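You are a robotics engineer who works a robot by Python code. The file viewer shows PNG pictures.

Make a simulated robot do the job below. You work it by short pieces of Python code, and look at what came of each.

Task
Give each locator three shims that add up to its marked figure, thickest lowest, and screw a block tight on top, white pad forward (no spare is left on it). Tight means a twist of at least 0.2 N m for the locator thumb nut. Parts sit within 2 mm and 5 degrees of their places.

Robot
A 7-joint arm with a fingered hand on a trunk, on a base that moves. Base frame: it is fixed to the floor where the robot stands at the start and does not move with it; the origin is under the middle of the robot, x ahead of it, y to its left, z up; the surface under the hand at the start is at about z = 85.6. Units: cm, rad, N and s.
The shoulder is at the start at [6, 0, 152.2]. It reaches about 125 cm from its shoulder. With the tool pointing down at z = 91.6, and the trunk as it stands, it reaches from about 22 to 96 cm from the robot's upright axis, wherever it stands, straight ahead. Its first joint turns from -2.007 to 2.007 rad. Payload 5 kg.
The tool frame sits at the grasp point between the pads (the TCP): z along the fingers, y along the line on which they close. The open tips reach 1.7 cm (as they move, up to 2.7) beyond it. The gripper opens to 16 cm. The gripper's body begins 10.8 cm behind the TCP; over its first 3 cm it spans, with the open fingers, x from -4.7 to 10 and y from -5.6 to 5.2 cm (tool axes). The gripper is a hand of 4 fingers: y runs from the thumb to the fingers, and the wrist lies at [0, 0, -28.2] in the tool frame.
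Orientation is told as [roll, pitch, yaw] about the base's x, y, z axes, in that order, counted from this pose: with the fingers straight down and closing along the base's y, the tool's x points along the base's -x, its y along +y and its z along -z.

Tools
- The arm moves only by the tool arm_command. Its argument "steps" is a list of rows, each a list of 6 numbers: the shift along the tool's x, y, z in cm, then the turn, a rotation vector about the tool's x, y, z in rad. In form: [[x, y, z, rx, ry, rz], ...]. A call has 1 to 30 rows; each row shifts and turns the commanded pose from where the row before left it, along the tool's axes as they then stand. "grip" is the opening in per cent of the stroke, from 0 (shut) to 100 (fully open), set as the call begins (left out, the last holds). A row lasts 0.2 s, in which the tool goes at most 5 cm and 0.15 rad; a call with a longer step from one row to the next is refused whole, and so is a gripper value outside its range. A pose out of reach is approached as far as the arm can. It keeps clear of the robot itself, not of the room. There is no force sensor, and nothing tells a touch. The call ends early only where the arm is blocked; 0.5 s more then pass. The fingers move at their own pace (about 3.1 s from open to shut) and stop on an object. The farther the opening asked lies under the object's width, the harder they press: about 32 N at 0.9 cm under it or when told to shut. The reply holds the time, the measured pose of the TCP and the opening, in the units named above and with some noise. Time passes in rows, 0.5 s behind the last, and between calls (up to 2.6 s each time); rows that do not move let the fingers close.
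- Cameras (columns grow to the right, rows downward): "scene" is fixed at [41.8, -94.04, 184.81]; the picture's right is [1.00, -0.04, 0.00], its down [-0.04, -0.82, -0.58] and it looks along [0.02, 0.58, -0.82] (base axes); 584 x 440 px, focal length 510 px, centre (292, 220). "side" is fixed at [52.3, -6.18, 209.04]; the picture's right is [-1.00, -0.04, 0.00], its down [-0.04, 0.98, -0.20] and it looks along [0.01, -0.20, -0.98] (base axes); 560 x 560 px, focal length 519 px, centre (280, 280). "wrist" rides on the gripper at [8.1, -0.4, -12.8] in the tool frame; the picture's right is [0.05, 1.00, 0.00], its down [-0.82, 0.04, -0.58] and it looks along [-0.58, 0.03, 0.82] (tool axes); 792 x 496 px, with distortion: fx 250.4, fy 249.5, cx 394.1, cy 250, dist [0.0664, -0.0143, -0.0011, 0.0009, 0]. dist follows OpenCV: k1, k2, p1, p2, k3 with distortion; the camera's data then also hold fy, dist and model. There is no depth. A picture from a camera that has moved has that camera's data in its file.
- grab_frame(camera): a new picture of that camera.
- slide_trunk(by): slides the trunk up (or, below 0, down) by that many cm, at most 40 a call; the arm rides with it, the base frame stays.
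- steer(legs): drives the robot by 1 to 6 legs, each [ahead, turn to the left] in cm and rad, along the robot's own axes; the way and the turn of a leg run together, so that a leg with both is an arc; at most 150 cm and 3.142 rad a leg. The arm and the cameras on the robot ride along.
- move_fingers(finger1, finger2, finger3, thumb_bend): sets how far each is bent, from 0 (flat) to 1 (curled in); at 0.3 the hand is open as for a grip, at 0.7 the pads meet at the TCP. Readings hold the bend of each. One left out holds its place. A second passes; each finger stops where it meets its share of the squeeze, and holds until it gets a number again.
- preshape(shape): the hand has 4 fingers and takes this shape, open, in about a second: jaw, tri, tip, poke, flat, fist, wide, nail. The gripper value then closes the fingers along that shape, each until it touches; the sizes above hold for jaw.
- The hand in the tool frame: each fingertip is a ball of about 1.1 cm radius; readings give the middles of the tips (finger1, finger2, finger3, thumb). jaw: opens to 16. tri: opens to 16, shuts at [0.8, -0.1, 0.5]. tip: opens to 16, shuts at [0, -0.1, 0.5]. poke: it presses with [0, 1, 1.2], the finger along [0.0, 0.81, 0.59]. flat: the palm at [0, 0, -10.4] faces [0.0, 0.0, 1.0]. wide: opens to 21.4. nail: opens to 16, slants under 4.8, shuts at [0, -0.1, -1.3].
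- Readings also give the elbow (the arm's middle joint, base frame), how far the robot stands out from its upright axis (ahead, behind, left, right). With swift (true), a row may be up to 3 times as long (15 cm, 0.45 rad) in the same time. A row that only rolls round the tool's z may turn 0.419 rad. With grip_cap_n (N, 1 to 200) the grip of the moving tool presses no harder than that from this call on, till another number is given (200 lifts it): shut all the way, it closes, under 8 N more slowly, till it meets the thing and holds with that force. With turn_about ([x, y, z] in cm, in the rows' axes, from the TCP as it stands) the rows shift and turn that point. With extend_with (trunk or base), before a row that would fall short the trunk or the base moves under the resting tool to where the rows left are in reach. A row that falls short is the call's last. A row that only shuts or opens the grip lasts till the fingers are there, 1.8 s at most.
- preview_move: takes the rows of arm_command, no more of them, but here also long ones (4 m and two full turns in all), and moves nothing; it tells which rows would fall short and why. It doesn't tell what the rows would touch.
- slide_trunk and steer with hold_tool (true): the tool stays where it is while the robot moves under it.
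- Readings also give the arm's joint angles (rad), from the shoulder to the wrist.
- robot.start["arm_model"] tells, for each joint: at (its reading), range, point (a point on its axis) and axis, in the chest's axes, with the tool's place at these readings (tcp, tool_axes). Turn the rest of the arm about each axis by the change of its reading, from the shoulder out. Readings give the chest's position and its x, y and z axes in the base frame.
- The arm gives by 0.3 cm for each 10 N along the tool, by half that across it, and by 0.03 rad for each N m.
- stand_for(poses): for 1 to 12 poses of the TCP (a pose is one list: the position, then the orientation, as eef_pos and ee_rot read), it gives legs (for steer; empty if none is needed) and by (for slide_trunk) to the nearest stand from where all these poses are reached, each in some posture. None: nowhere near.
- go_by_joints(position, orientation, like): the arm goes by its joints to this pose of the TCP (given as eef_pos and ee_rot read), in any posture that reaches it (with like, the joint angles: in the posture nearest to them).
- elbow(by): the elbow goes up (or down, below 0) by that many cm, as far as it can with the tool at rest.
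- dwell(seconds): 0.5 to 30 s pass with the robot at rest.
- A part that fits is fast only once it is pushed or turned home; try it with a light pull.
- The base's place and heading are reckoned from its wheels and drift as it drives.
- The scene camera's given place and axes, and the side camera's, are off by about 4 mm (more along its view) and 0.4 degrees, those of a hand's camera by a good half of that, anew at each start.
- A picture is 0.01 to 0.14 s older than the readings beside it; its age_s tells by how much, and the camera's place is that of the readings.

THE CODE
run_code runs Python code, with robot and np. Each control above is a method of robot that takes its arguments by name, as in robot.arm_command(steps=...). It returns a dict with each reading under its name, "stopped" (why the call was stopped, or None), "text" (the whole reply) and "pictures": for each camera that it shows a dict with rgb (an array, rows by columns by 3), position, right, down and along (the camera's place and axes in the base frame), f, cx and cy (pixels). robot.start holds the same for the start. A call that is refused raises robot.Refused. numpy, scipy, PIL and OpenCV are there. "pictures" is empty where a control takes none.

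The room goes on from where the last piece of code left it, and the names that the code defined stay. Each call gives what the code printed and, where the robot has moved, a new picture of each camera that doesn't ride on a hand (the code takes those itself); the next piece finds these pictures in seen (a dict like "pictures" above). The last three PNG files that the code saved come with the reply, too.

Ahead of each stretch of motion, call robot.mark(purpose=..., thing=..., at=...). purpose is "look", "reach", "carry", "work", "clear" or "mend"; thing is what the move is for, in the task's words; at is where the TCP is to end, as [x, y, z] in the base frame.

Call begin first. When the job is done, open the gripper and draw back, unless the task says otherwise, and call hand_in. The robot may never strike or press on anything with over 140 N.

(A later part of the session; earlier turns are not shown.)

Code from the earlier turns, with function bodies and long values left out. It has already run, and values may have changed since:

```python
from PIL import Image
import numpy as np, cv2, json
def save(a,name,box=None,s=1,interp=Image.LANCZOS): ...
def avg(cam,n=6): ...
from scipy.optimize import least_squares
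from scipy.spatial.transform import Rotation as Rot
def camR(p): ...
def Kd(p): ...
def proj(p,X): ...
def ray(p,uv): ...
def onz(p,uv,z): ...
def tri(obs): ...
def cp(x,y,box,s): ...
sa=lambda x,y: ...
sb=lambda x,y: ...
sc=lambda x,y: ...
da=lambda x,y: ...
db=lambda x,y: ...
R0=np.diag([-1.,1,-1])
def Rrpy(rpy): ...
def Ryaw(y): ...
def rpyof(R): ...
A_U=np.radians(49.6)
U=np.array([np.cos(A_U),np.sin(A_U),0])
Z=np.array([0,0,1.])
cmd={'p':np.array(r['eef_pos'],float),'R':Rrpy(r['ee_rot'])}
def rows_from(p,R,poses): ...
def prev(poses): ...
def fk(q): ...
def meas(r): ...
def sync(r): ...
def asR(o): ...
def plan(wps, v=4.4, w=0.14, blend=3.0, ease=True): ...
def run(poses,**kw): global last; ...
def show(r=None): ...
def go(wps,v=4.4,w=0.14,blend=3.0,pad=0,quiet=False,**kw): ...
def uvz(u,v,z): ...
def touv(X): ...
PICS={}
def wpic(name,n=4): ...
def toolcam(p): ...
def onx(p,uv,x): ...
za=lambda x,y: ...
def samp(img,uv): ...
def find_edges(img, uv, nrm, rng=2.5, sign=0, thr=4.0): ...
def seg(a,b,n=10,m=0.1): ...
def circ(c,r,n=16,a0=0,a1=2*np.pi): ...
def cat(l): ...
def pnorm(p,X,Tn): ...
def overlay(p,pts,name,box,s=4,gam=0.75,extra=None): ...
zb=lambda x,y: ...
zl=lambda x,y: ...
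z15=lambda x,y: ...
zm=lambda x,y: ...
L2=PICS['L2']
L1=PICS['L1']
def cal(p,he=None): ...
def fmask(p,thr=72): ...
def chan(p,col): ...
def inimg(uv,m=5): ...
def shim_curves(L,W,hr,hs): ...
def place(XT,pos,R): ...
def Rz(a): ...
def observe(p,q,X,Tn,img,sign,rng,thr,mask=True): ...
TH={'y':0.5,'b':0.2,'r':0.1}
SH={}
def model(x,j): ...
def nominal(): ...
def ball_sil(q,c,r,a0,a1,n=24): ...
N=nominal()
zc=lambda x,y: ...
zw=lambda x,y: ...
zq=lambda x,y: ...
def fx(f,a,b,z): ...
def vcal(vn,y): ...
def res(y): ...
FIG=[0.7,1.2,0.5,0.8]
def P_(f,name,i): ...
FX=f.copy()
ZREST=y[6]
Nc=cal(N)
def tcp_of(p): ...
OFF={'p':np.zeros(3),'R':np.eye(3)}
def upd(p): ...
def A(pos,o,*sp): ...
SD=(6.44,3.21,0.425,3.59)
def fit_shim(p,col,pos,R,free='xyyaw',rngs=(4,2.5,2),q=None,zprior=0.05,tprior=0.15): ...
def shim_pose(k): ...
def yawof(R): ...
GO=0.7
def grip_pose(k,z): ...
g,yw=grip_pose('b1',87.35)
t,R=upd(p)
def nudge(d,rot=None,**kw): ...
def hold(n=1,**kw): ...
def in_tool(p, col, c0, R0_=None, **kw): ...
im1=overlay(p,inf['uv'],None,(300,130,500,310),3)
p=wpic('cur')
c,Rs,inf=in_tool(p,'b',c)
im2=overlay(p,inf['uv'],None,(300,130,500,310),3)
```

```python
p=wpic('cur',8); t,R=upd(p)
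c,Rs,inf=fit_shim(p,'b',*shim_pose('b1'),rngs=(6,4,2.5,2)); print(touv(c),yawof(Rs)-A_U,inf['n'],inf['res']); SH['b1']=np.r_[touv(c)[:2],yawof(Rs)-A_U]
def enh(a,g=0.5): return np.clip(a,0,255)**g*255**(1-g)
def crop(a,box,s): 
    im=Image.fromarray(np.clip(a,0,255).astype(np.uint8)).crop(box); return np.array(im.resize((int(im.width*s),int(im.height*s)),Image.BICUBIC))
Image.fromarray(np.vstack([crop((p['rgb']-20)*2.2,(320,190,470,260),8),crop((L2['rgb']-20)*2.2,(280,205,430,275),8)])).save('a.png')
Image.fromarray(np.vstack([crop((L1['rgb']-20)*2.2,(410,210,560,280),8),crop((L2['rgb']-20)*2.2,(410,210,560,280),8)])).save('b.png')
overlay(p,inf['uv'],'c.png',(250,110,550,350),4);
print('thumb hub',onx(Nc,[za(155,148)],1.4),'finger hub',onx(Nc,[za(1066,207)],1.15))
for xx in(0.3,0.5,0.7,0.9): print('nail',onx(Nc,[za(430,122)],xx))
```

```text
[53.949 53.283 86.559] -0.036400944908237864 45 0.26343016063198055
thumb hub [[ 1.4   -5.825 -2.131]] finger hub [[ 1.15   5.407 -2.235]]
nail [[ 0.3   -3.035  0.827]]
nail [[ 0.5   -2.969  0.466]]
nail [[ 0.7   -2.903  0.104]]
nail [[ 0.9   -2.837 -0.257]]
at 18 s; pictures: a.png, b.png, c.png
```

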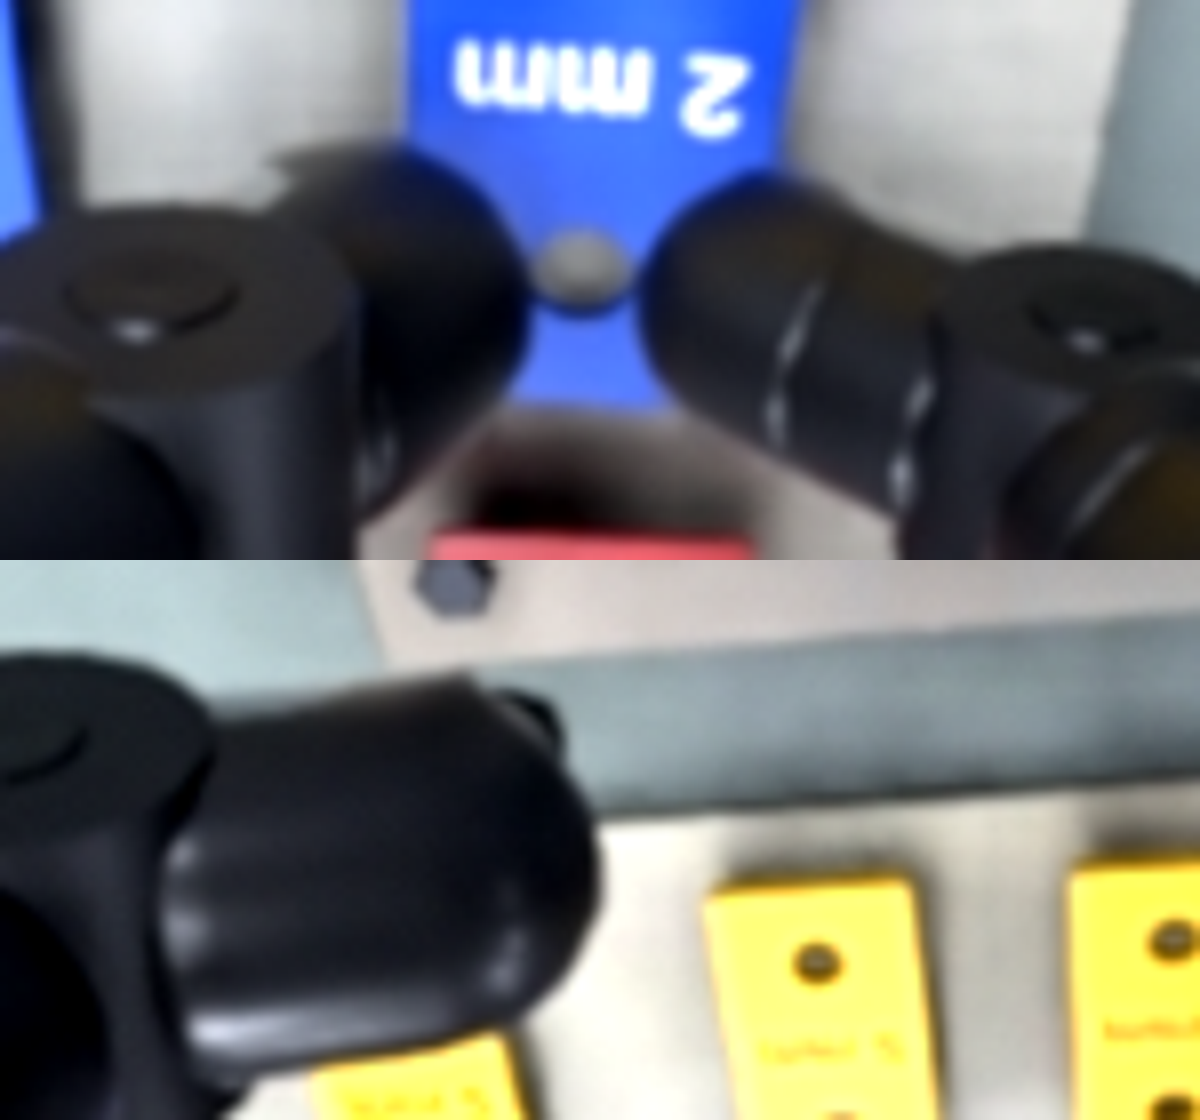

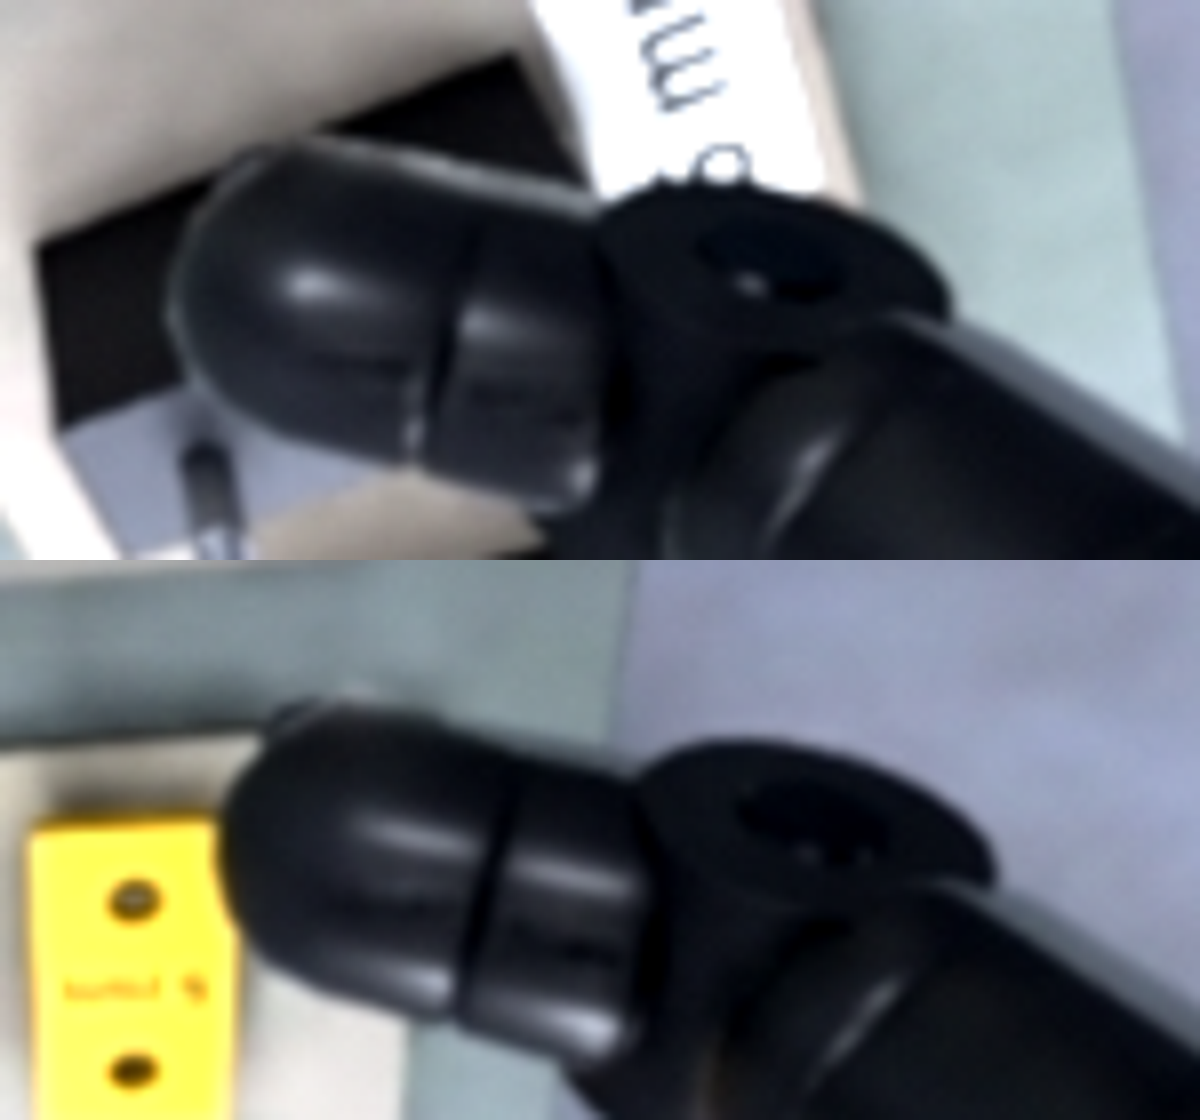

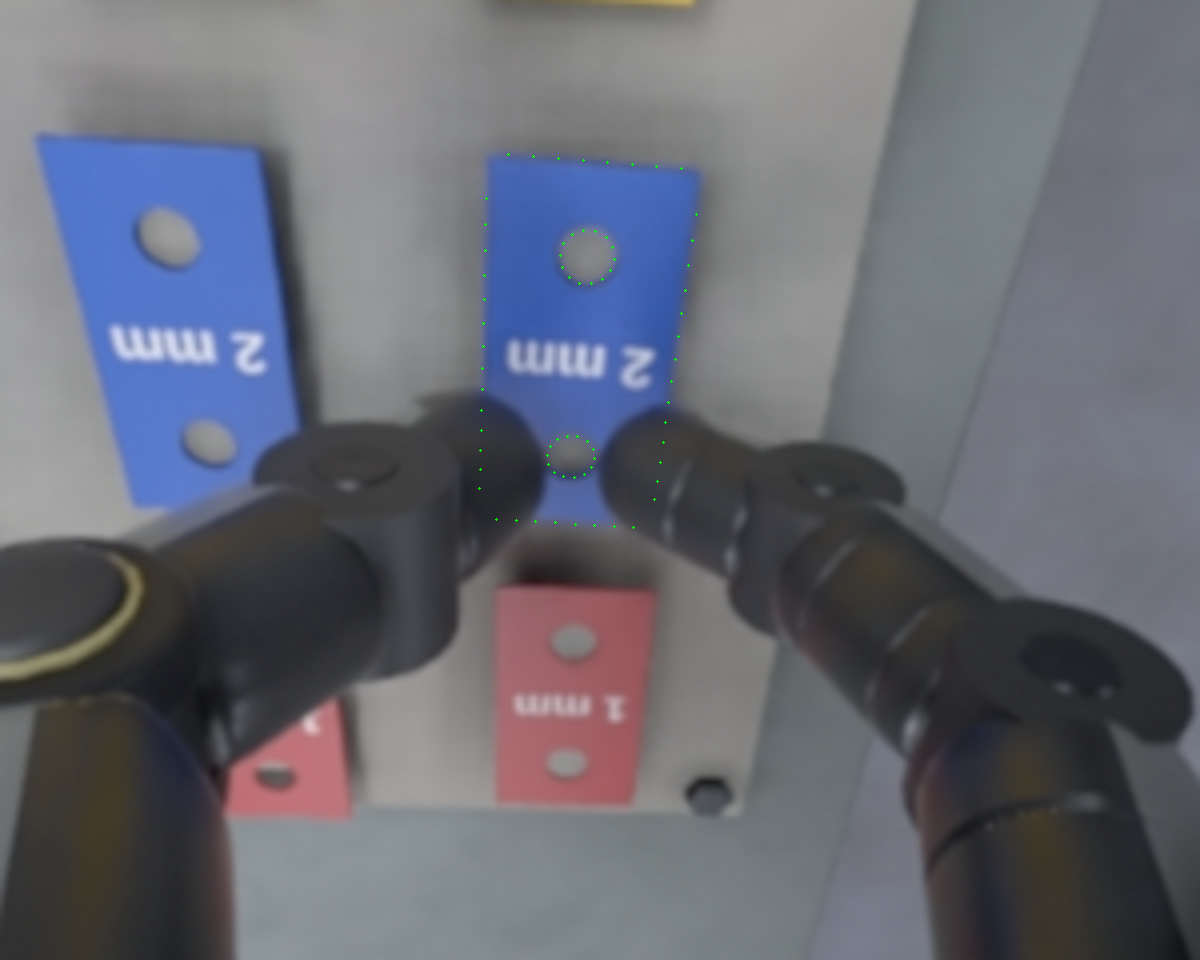

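```python
g,yw=grip_pose('b1',88.0)
robot.mark(purpose='mend',thing='2 mm shim',at=[*g[:2].round(1),86.1])
go([A(np.r_[g[:2],90.4],yw)],v=1.0)
last=robot.preshape(shape='nail')
hold(9,grip=24)
p=wpic('cur'); t,R=upd(p); print(touv(t))
save(p['rgb'],'a.png',(220,110,580,350),3.3)
```

```text
t 19.0 uvz [54.642 53.203 90.46 ] err [-0.021  0.083  0.245] rerr [0.007 0.002 0.003] w 0.0 tips [-0.03, 0.72, 0.73] [0.0, -1.18, 0.41] q [-0.051, 1.246, 0.079, 1.805, -0.635, 0.115, -1.693]
t 24.6 uvz [54.64  53.217 90.44 ] err [-0.011  0.073  0.225] rerr [0.006 0.004 0.003] w 3.87 tips [0.0, 3.01, -1.15] [0.04, -3.29, -1.36] q [-0.051, 1.248, 0.079, 1.803, -0.635, 0.117, -1.695]
[54.647 53.168 90.473]
at 25 s; pictures: scene, side, a.png
```

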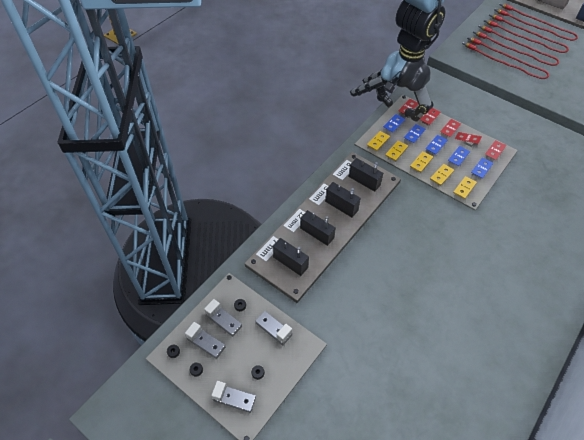

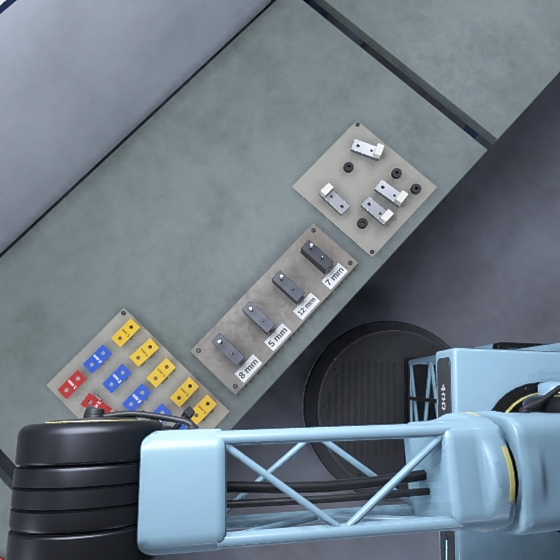

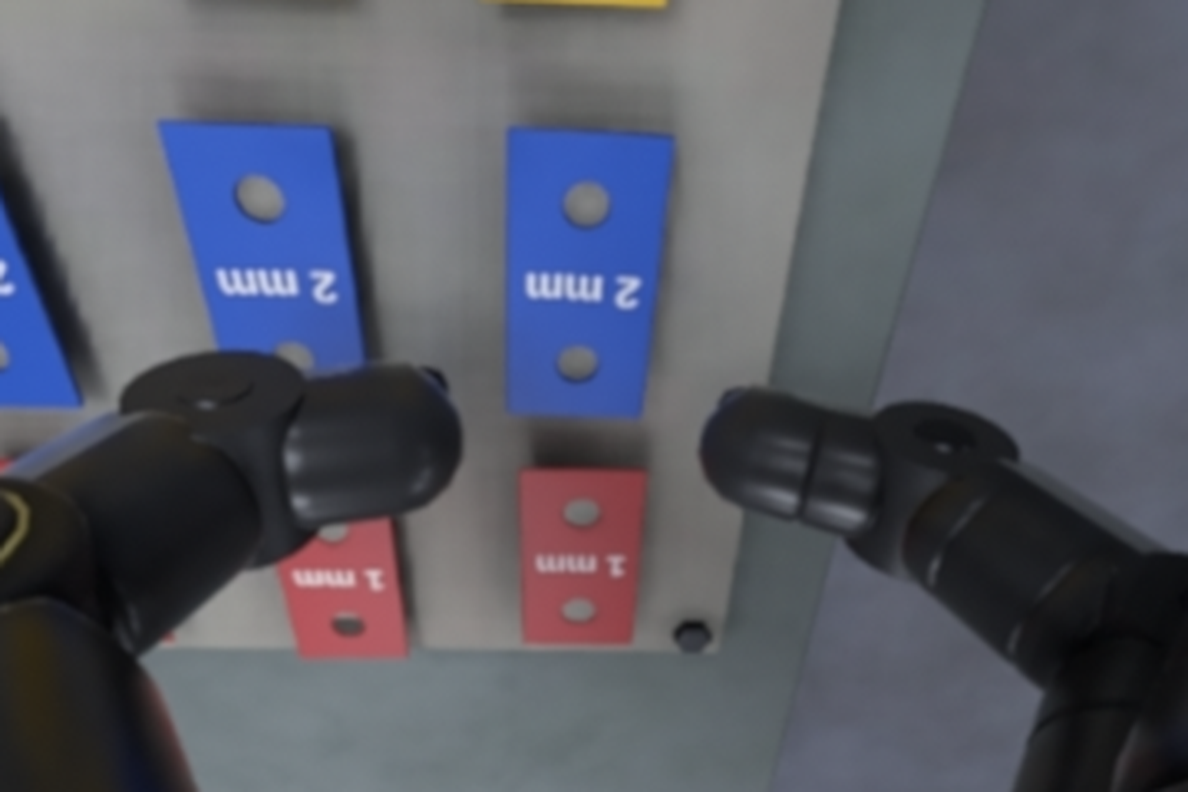

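```python
def rel_shim(k,p=None,guess=None):
    # shim pose in the tool frame (flat on its rest: tilt known)
    p=p or wpic('cur'); t,R=upd(p)
    c0,R0_=guess or shim_pose(k)
    c,Rs,inf=fit_shim(p,k[0],c0,R0_,free='all',zprior=1,tprior=0.004,rngs=(6,4,2.5,2))
    return c,Rs,inf,t,R,p
c,Rs,inf,t,R,p=rel_shim('b1'); print(touv(c),R.T@(c-t),inf['n'],inf['res'])
g=c+Rs[:,0]*GO; g[2]=c[2]+0.35
go([A(g,yawof(Rs))],v=1.5,grip=21,pad=1)
c,Rs,inf,t,R,p=rel_shim('b1'); print(touv(c),R.T@(c-t),inf['n'],inf['res'],touv(OFF['p']))
g=c+Rs[:,0]*GO; g[2]=c[2]-0.5
go([A(g,yawof(Rs))],v=0.5,pad=1)
c,Rs,inf,t,R,p=rel_shim('b1'); print(touv(c),R.T@(c-t),inf['n'],inf['res'],touv(OFF['p']))
overlay(p,inf['uv'],'a.png',(220,110,580,350),3.3);
```

```text
[54.029 53.159 86.619] [ 0.623 -0.028  3.854] 72 0.1396956510299283
t 25.9 uvz [54.707 53.094 86.95 ] err [-0.124  0.15   0.239] rerr [ 0.004 -0.003 -0.002] w 3.27 tips [-0.03, 2.61, -1.21] [0.07, -3.03, -1.29] q [-0.079, 1.312, 0.052, 1.752, -0.634, 0.091, -1.672]
[53.962 53.228 86.491] [ 0.772 -0.043  0.418] 70 0.17370221755929108 [ 0.062 -0.074  0.197]
t 26.8 uvz [54.637 53.259 86.15 ] err [-0.026  0.071  0.357] rerr [-0.001 -0.003  0.001] w 3.25 tips [-0.03, 2.61, -1.21] [0.07, -3.03, -1.29] q [-0.079, 1.33, 0.052, 1.737, -0.639, 0.089, -1.676]
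[53.941 53.253 86.652] [ 0.744  0.014 -0.451] 59 0.20820805417708024 [ 0.084 -0.033  0.407]
at 27 s; pictures: scene, side, a.png
```

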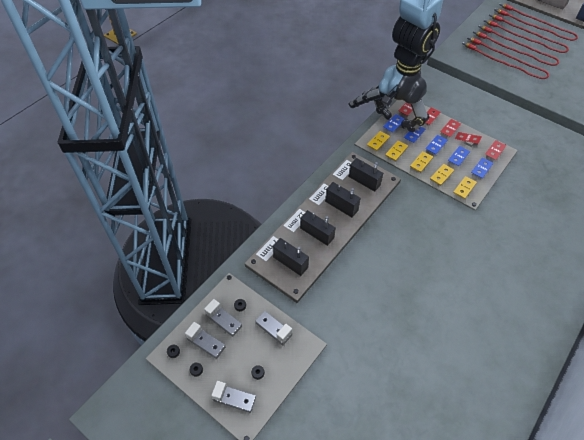

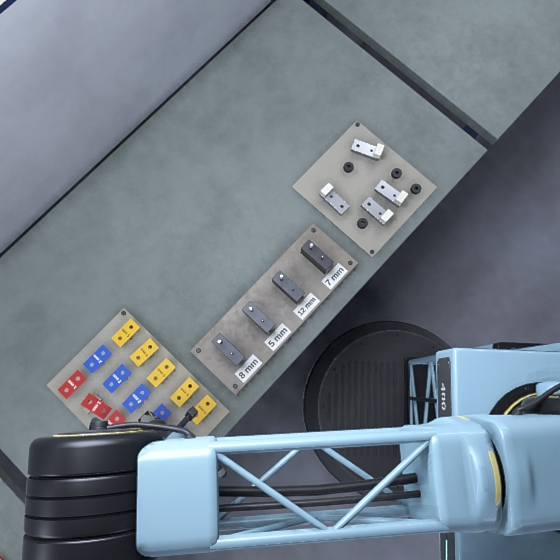

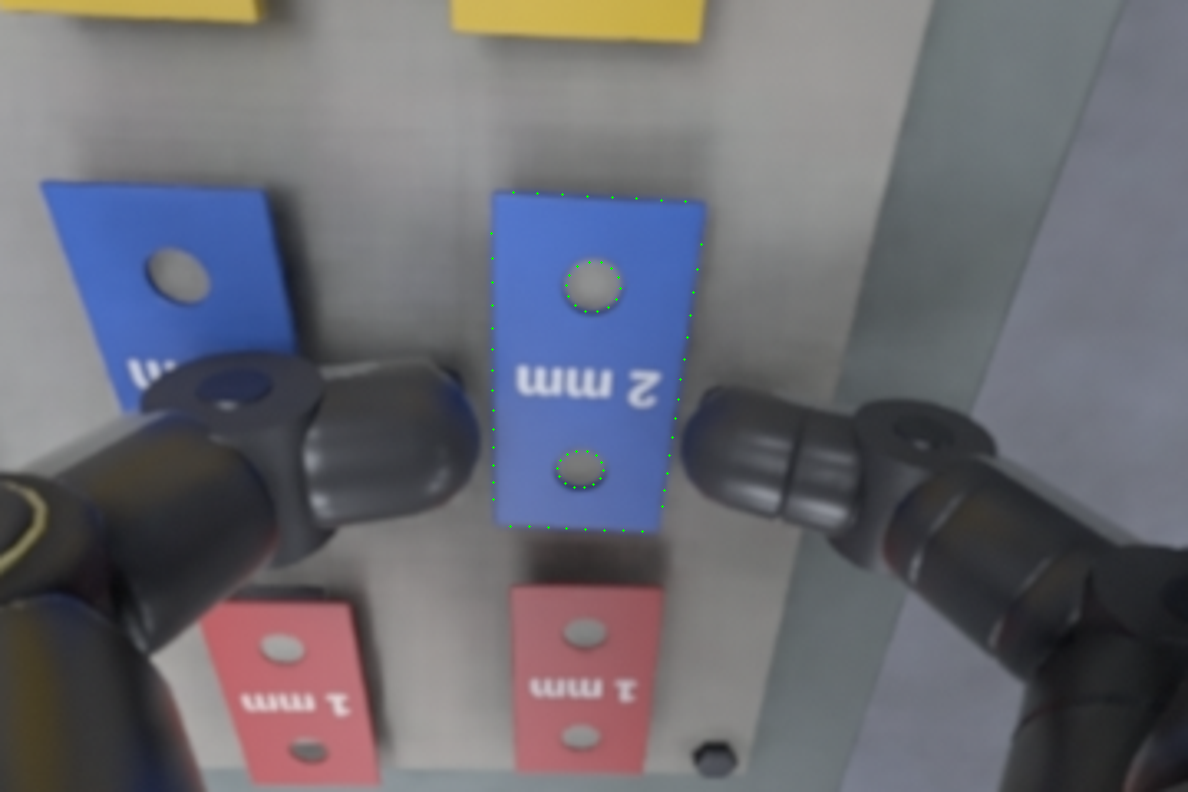

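```python
hold(2,grip=0,grip_cap_n=5)
p=wpic('cur'); c,Rs,inf=in_tool(p,'b',[0.74,0,-0.45]); print(c,Rot.from_matrix(Rs@R0).as_rotvec(),inf['n'],inf['res'])
overlay(p,inf['uv'],'a.png',(290,150,510,300),5);
```

```text
t 28.3 uvz [54.624 53.244 86.18 ] err [-0.046  0.071  0.387] rerr [-0.003 -0.004  0.001] w 2.24 tips [-0.02, 2.08, -1.24] [-0.04, -2.48, -1.45] q [-0.079, 1.33, 0.051, 1.738, -0.639, 0.089, -1.676]
[ 0.735 -0.177 -0.41 ] [-0.022 -0.002  0.008] 52 0.2106412651423985
at 28 s; pictures: scene, side, a.png
```

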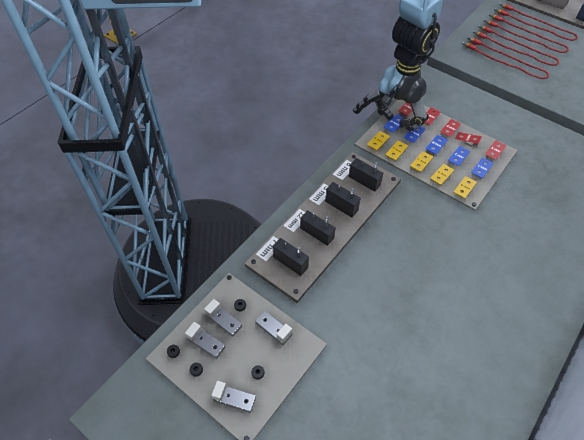

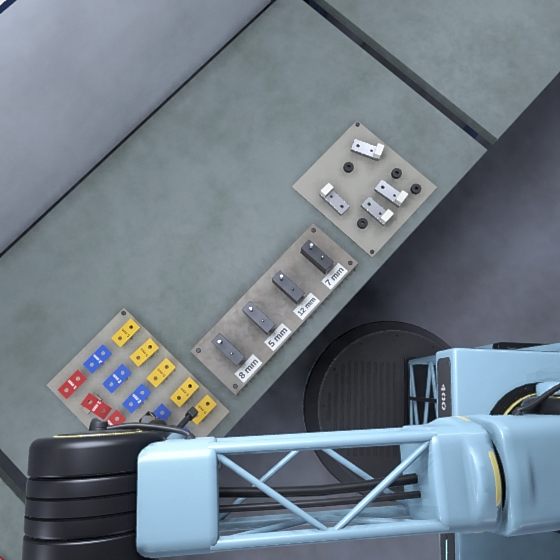

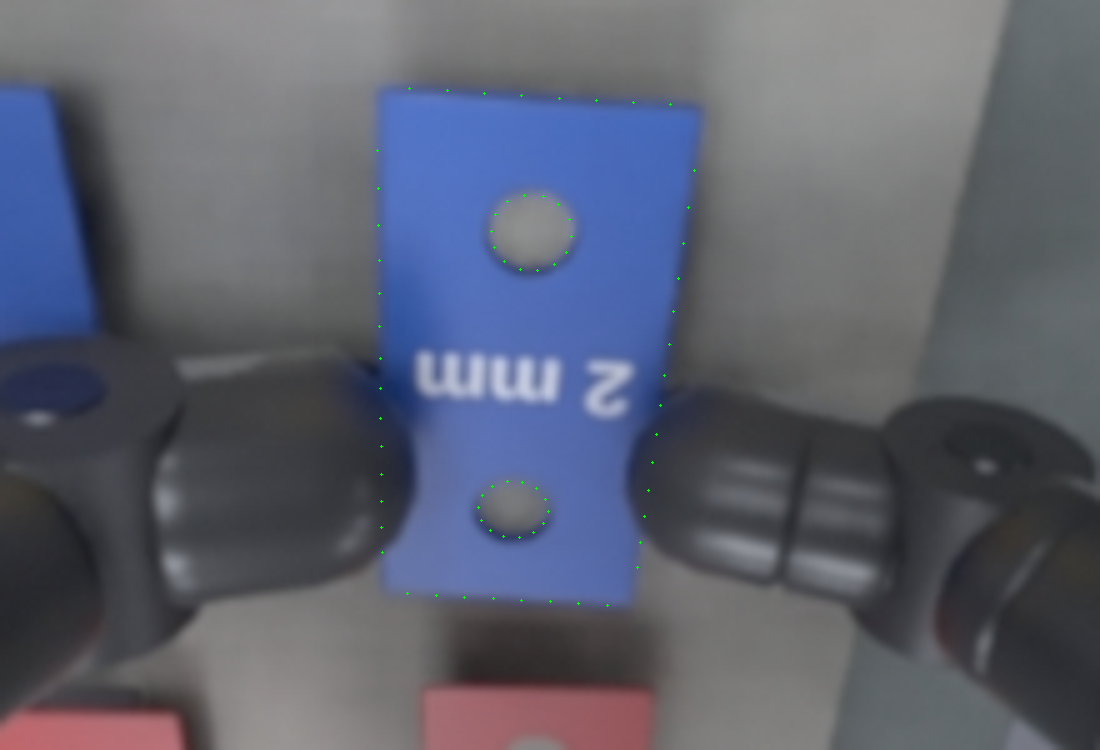

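```python
robot.mark(purpose='carry',thing='2 mm shim',at=[*uvz(21.5,59,92.5).round(1)])
nudge(Z*2.4,v=0.8)
p=wpic('cur'); c,Rs,inf=in_tool(p,'b',c,rngs=(6,4,2.5,2)); print(c,Rot.from_matrix(Rs@R0).as_rotvec(),inf['n'],inf['res'])
overlay(p,inf['uv'],'a.png',(290,130,510,300),5);
```

```text
t 29.6 uvz [54.614 53.186 88.42 ] err [-0.096  0.101  0.227] rerr [-0.001 -0.003  0.001] w 2.21 tips [-0.02, 2.08, -1.24] [-0.04, -2.48, -1.45] q [-0.073, 1.285, 0.058, 1.777, -0.642, 0.098, -1.674]
[ 0.723 -0.189 -0.356] [-0.02  -0.007  0.009] 58 0.113439100321236
at 30 s; pictures: scene, side, a.png
```

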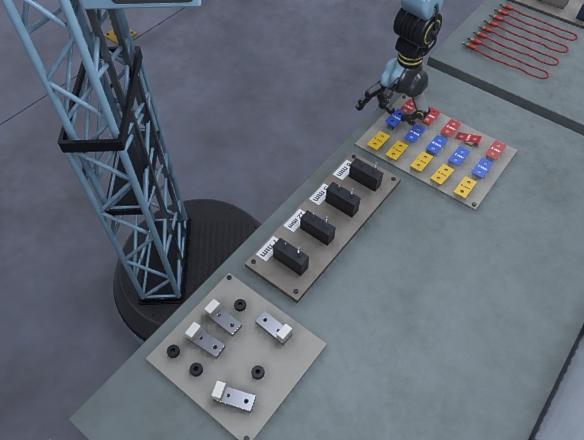

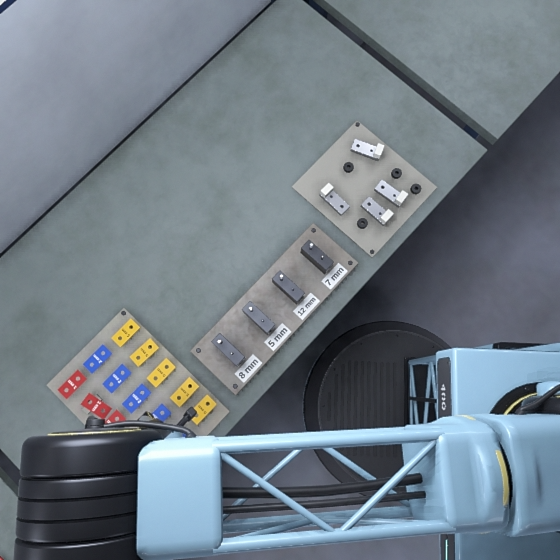

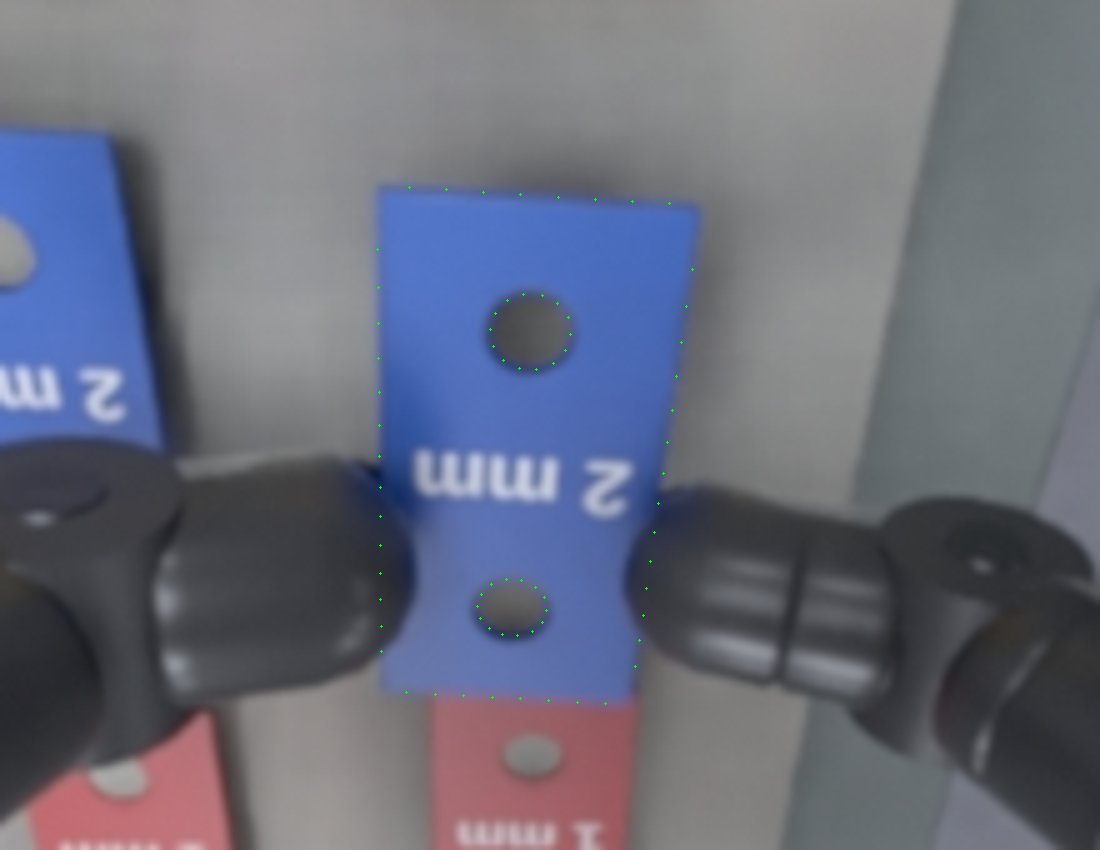

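```python
HELD=(c,Rs)
OFF['p']=uvz(0.03,-0.06,0.25); OFF['R']=Rot.from_rotvec([0.001,-0.002,0]).as_matrix()
def loc_R(): return Rz(A_U+FX[2]-np.pi/2)      # x from pin to stud
def place_pose(i,ztop,held,level=True):
    # tool pose that puts the held plate (top-face frame, in the tool) over locator i with its top at ztop
    c,Rs=held; cw=fx(FX,10*i,-1.8,ztop)
    if level: Rt=loc_R()@Rs.T
    else:
        Rt=Ryaw(0.); Rt=Rz(yawof(loc_R())-yawof(Rt@Rs))@Rt
    return cw-Rt@c,Rt
pp,Rt=place_pose(2,95.75,HELD,level=False); print(touv(pp),rpyof(Rt))
p0=cmd['p']+OFF['p']
go([A(uvz(50,54,97.3),A_U-0.35),A(np.r_[pp[:2],97.3]+U*2,Rz(0.05)@Rt),A(pp,Rt,1.5)],v=4.0,blend=4,pad=1)
p=wpic('H1'); c,Rs,inf=in_tool(p,'b',c); print(c,Rot.from_matrix(Rs@R0).as_rotvec(),inf['n'],inf['res'])
overlay(p,inf['uv'],'a.png',(150,0,650,330),2.4);
```

```text
[21.688 59.086 95.394] [ 0.   0.  -0.7]
t 33.0 uvz [21.667 59.048 95.29 ] err [-0.069  0.07   0.146] rerr [-0.005 -0.003  0.001] w 2.2 tips [-0.02, 2.08, -1.24] [-0.04, -2.48, -1.45] q [0.478, 1.126, -0.021, 2.143, -0.113, -0.133, -1.244]
[ 0.668 -0.2   -0.275] [-0.016 -0.009  0.012] 38 0.2298994936180798
at 33 s; pictures: scene, side, a.png
```

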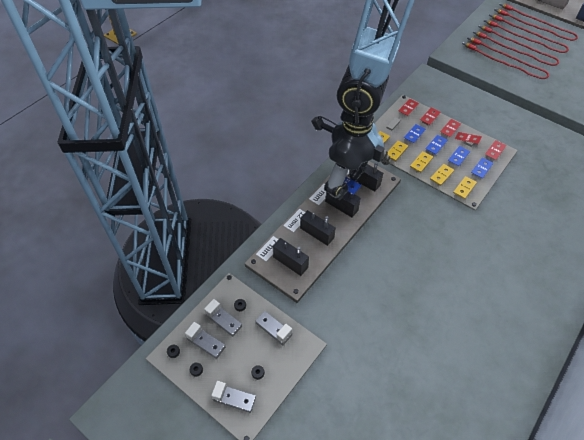

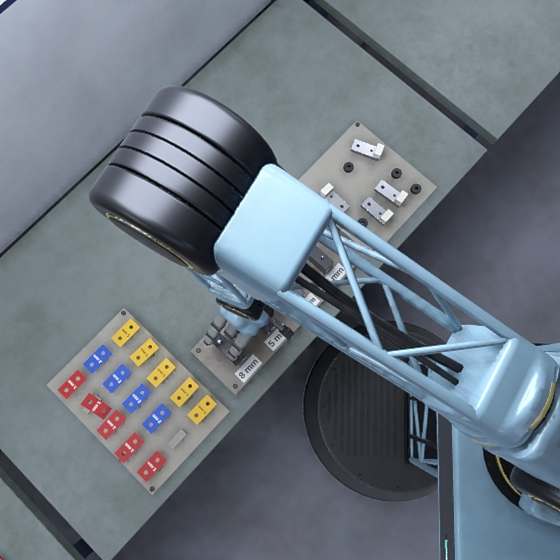

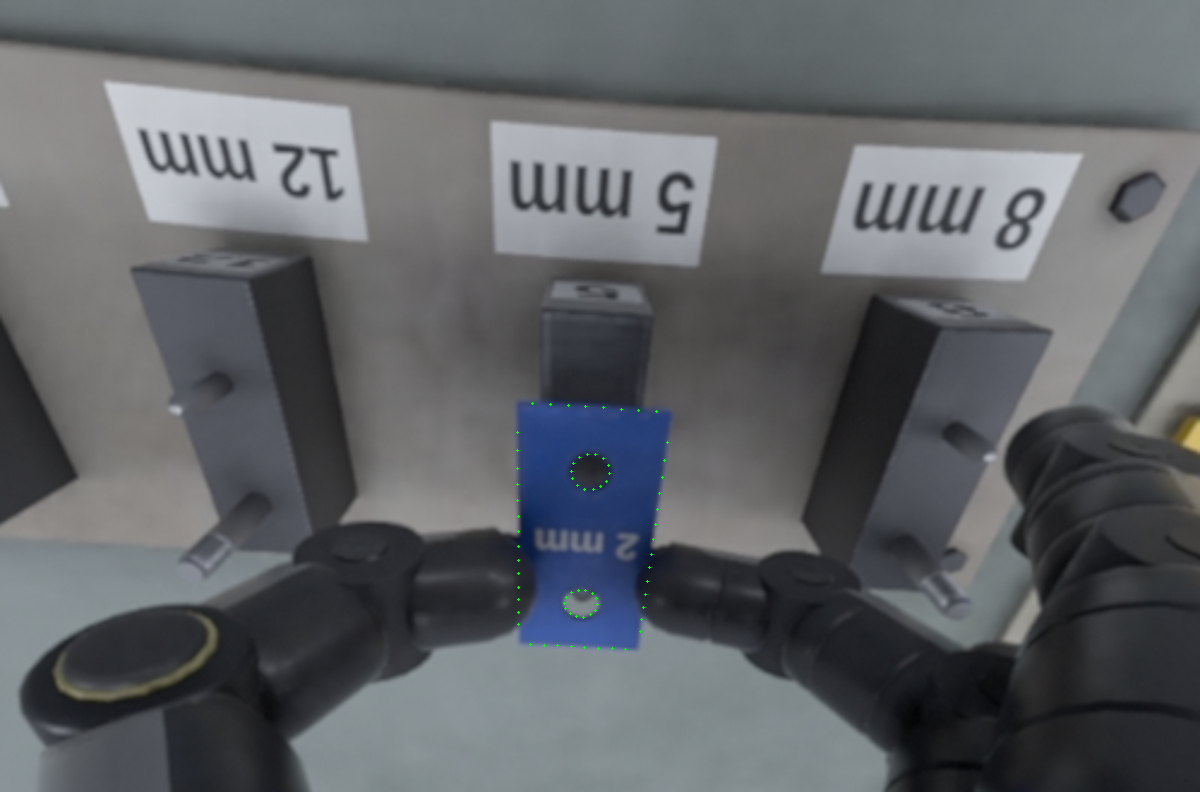

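```python
def capsule_mask(p,tips=None):
    tips=p['tips'] if tips is None else tips; q=cal(N); m=np.zeros((496,792),np.uint8)
    def disc(c,r):
        d=np.linalg.norm(c-q['position']); uv=proj(q,c)[0]; e=np.linalg.norm(uv-[394,250])/250
        cv2.circle(m,(int(uv[0]),int(uv[1])),int(250*r/d*(1+e*e*0.9)+3),1,-1)
    nail=tips[1][2]<-0.4
    for k,s,r in((1,1,1.08),(3,-1,1.28)):
        a=np.array(tips[k],float); b=a+(np.array([0,s*2.3,-0.95]) if nail else np.array([0,s*1.3,-2.1])); c=b+np.array([0,s*2,-3.6]); e=np.array([0,s*4,-11.])
        for t in np.linspace(0,1,10): disc(a+(b-a)*t,r); disc(b+(c-b)*t,r+0.45); disc(c+(e-c)*t,r+0.7)
    for k in(0,2):
        for t in np.linspace(0,9,20): disc(np.array(tips[k])+t*np.array([0,-0.7,-0.72]),1.25+0.06*t)
    m[385:]=1; p['fm']=m>0; return p['fm']
def fix_curves(f,tops=True):
    l=[]
    for i in range(4):
        c=[fx(f,*P_(f,n,i)) for n in('l--','l-f','l+f','l+-')]
        l+=[seg(c[0],c[1],6),seg(c[1],c[2],10),seg(c[2],c[3],6),seg(c[3],c[0],10)]
    return cat(l)
def fit_cam(p,extra_mask=None,f=None):
    # camera pose from the white labels on the plate
    f=FX if f is None else f; X,Tn=fix_curves(f); q0=cal(p); z=np.zeros(6); img=p['rgb'].mean(2,keepdims=True)
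    # locators hide parts of the labels: drop such points
    vis=np.ones(len(X),bool); o=q0['position']
    for t in np.linspace(0.02,0.6,40):
        Y=touv(X+(o-X)*t)
        for i in range(4): vis&=~((np.abs(Y[:,0]-f[0]-10*i)<1.9)&(Y[:,1]>f[1]-6.5)&(Y[:,1]<f[1]+2)&(Y[:,2]<95.6))
    for rng in(6,3,2):
        e,n,ok=observe(p,cal(q0,z),X,Tn,img,0,rng,8); ok&=vis
        if extra_mask is not None: ok&=~extra_mask[np.clip(e[:,1].astype(int),0,495),np.clip(e[:,0].astype(int),0,791)]
        s=least_squares(lambda z:np.r_[((proj(cal(q0,z),X[ok])-e[ok])*n[ok]).sum(1),z[:3]/0.2*0.5,z[3:]/0.003*0.5],z,loss='soft_l1',f_scale=0.3); z=s.x
    q=cal(q0,z); return q,dict(z=z,n=int(ok.sum()),res=float(np.abs(s.fun[:-6]).mean()),uv=proj(q,X[ok]),e=e[ok])
def tool_from(q):
    R=camR(q).T@camR(cal(N)); return q['position']-R@cal(N)['position'],R
p=wpic('H1',6); capsule_mask(p)
c,Rs,inf=in_tool(p,'b',c); print(c,Rot.from_matrix(Rs@R0).as_rotvec(),inf['n'],inf['res'])
q,i2=fit_cam(p); print(i2['z'],i2['n'],i2['res'])
t,R=tool_from(q); print('tcp',touv(t),rpyof(R),'off',touv(t-cmd['p']),Rot.from_matrix(R@cmd['R'].T).as_rotvec())
f=FX; ex=[]
for i in range(4):
    ex+=[circ(fx(f,*P_(f,'stud',i)),0.3,12)[0],circ(fx(f,10*i,0,f[3]-FIG[i]),0.4,12)[0],circ(fx(f,10*i,-3.6,f[3]-FIG[i]),0.3,12)[0],fx(f,*P_(f,'pin',i))[None]]
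    cs=[fx(f,*P_(f,n,i)) for n in('tb-','tb+','tf+','tf-')]; ex+=[seg(cs[j],cs[(j+1)%4],8,0)[0] for j in range(4)]
ex=proj(q,np.vstack(ex))
overlay(p,np.vstack([inf['uv'],i2['uv']]),'a.png',(180,25,620,290),3,0.6,extra=ex);
Image.fromarray(np.hstack([overlay(p,None,None,(210,140,280,250),8,0.55,extra=ex),overlay(p,None,None,(510,160,570,270),8,0.55,extra=ex),overlay(p,None,None,(372,170,412,280),8,0.55,extra=ex)])).save('b.png')
```

```text
[ 0.695 -0.196 -0.278] [-0.011 -0.019  0.012] 59 0.28051306793751896
[-0.059  0.002 -0.202 -0.     0.001  0.001] 128 0.09197778362457586
tcp [21.669 58.956 95.29 ] [-0.004 -0.004 -0.699] off [ 0.011 -0.19   0.146] [-0.005 -0.003  0.001]
at 33 s; pictures: a.png, b.png
```

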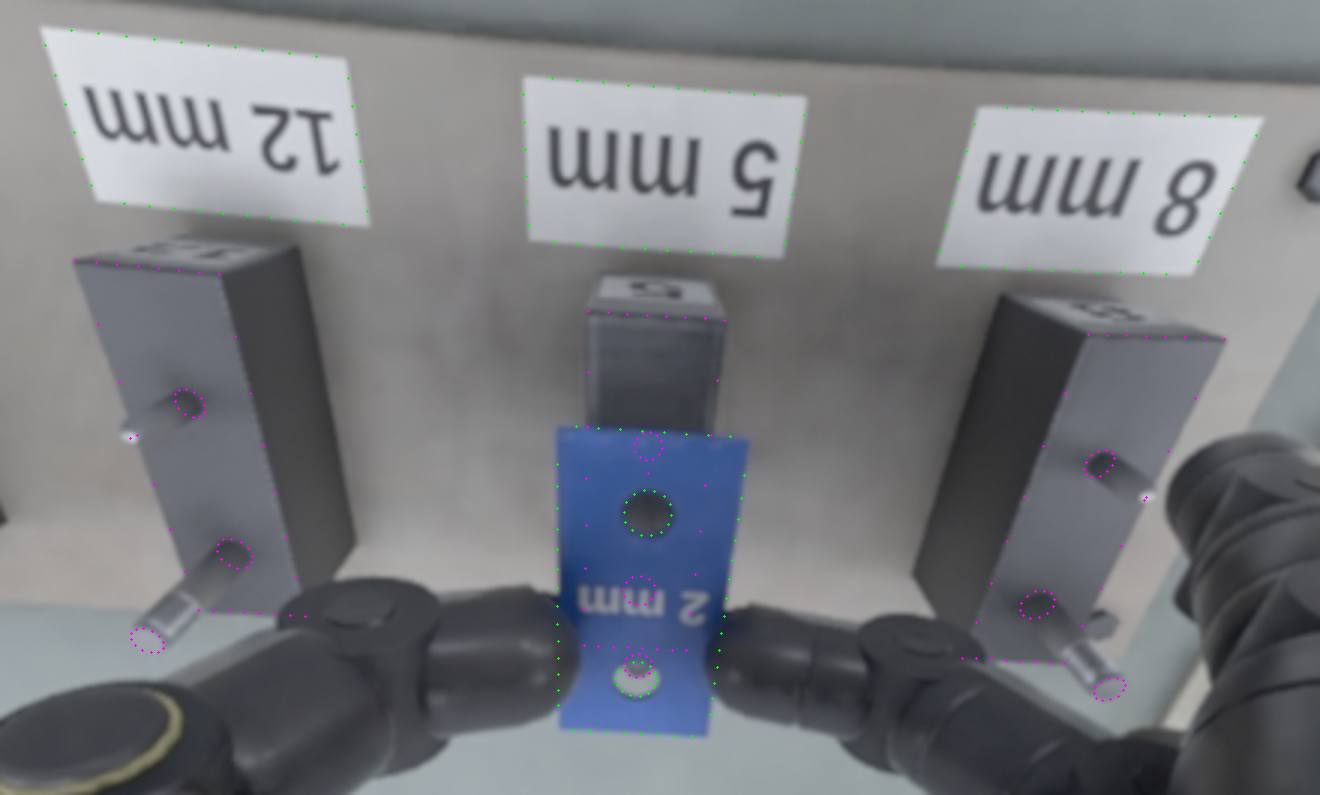

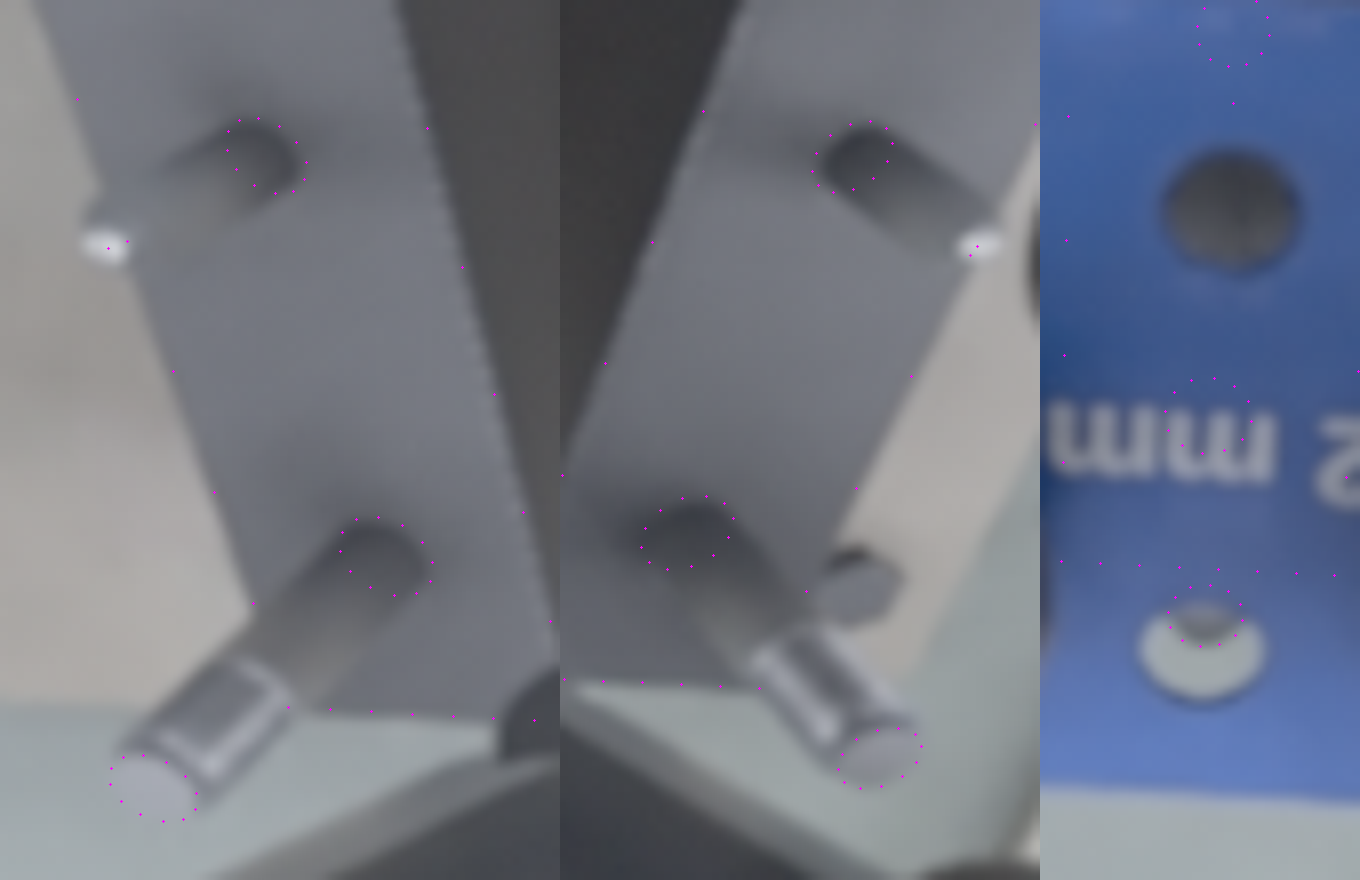

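```python
def edges_mixed(p,q,X,Tn,col,rng=2.0):
    # sharp brightness edge where there is contrast, colour edge otherwise; normal points out of the part
    a,n=pnorm(q,X,Tn); ok=inimg(a,7); a=np.clip(a,7,[785,489])
    if 'Y' not in p: p['Y']=(p['rgb']@np.array([.299,.587,.114]))[...,None]
    dc,oc,pk=find_edges(chan(p,col),a,n,rng,-1,5)
    ci=samp(p['Y'],a-2.5*n)[:,0]; co=samp(p['Y'],a+2.5*n)[:,0]; dl=np.zeros(len(a)); ol=np.zeros(len(a),bool)
    for sg in(1,-1):
        d,o,_=find_edges(p['Y'],a,n,rng,sg,4); m=sg*(co-ci)>18; dl[m]=d[m]; ol[m]=o[m]
    use=ol&(np.abs(dl-dc)<1.3); d=np.where(use,dl,dc); e=a+n*d[:,None]
    ok&=oc&~fmask(p)[e[:,1].astype(int),e[:,0].astype(int)]
    return e,n,ok,np.where(use,1.0,0.45)
def refine(p,col,pos,R,q=None,pri=(0.02,0.02,0.05,1,1,0.2)):
    q=q or cal(N); th=TH[col]; z=np.r_[np.zeros(6),0.45,0]
    def g(z):
        X,Tn=shim_curves(6.4,3.2,z[6],3.6); return place((X,Tn),pos+z[:3],Rot.from_rotvec(z[3:6]).as_matrix()@R)
    for it in range(2):
        X,Tn=g(z); e,n,ok,w=edges_mixed(p,q,X,Tn,col)
        out=np.cross(Tn,R[:,2]); v=q['position']-X; v/=np.linalg.norm(v,axis=1,keepdims=True)
        wall=np.clip((out*v).sum(1),0,None)*th*17; w=w/(1+(wall/0.25)**2)**0.5      # edges with a visible wall count less
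        s=least_squares(lambda z:np.r_[(((proj(q,g(z)[0])-e)*n).sum(1)+z[7])[ok]*w[ok],z[:6]*pri,(z[6]-0.45)*5,z[7]*2],z,loss='soft_l1',f_scale=0.2); z=s.x
    return pos+z[:3],Rot.from_rotvec(z[3:6]).as_matrix()@R,dict(n=int(ok.sum()),res=float(np.abs(s.fun[:-8]).mean()),uv=proj(q,g(z)[0]),e=e[ok],r=z[6],bias=z[7])
c,Rs,inf=refine(p,'b',c,Rs); print(c,Rot.from_matrix(Rs@R0).as_rotvec(),{k:inf[k] for k in('n','res','r','bias')})
def align(i,t,R,c,Rs,th):
    hs=t+R@(c+Rs@np.array([1.8,0,-th])); hp=t+R@(c+Rs@np.array([-1.8,0,-th]))
    ds=fx(FX,10*i,0,hs[2])-hs; dp=fx(FX,10*i,-3.6,hp[2])-hp
    print('stud hole z %.2f off'%hs[2],touv(ds)[:2],' pin hole z %.2f off'%hp[2],touv(dp)[:2])
    return hs,ds,(dp-ds)@U/3.6
hs,ds,dy=align(2,t,R,c,Rs,0.2); print(dy)
def corr(hs_rel,d,dyaw,**kw):
    # shift by d and turn by dyaw about the stud hole
    Q=Rz(dyaw); return go([(cmd['p']+d+hs_rel-Q@hs_rel,Q@cmd['R'])],**kw)
corr(hs-t,ds+Z*(95.03-hs[2]),dy,v=0.5,pad=1)
p=wpic('cur',6); capsule_mask(p); c,Rs,inf=refine(p,'b',c,Rs); print(c,Rot.from_matrix(Rs@R0).as_rotvec(),{k:inf[k] for k in('n','res','r','bias')})
q,i2=fit_cam(p); t,R=tool_from(q); hs,ds,dy=align(2,t,R,c,Rs,0.2)
overlay(p,inf['uv'],'a.png',(340,150,450,280),8,0.6,extra=proj(q,circ(fx(FX,*P_(FX,'stud',2)),0.3,12)[0]));
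```

```text
[ 0.688 -0.197 -0.301] [-0.019 -0.011  0.01 ] {'n': 59, 'res': 0.10981391516920021, 'r': np.float64(0.4460853166919857), 'bias': np.float64(-0.015973239697912357)}
stud hole z 95.42 off [0.023 0.093]  pin hole z 95.36 off [0.026 0.093]
0.0007994771709623595
t 33.5 uvz [21.616 59.157 94.84 ] err [-0.104  0.004  0.082] rerr [-0.003 -0.002  0.   ] w 2.2 tips [-0.02, 2.08, -1.24] [-0.04, -2.48, -1.45] q [0.478, 1.133, -0.021, 2.136, -0.115, -0.131, -1.244]
[ 0.682 -0.196 -0.3  ] [-0.016 -0.009  0.01 ] {'n': 59, 'res': 0.10932668006084625, 'r': np.float64(0.45408234524697927), 'bias': np.float64(-0.01610752370167687)}
stud hole z 95.08 off [ 0.102 -0.072]  pin hole z 95.03 off [ 0.108 -0.072]
at 33 s; pictures: scene, side, a.png
```

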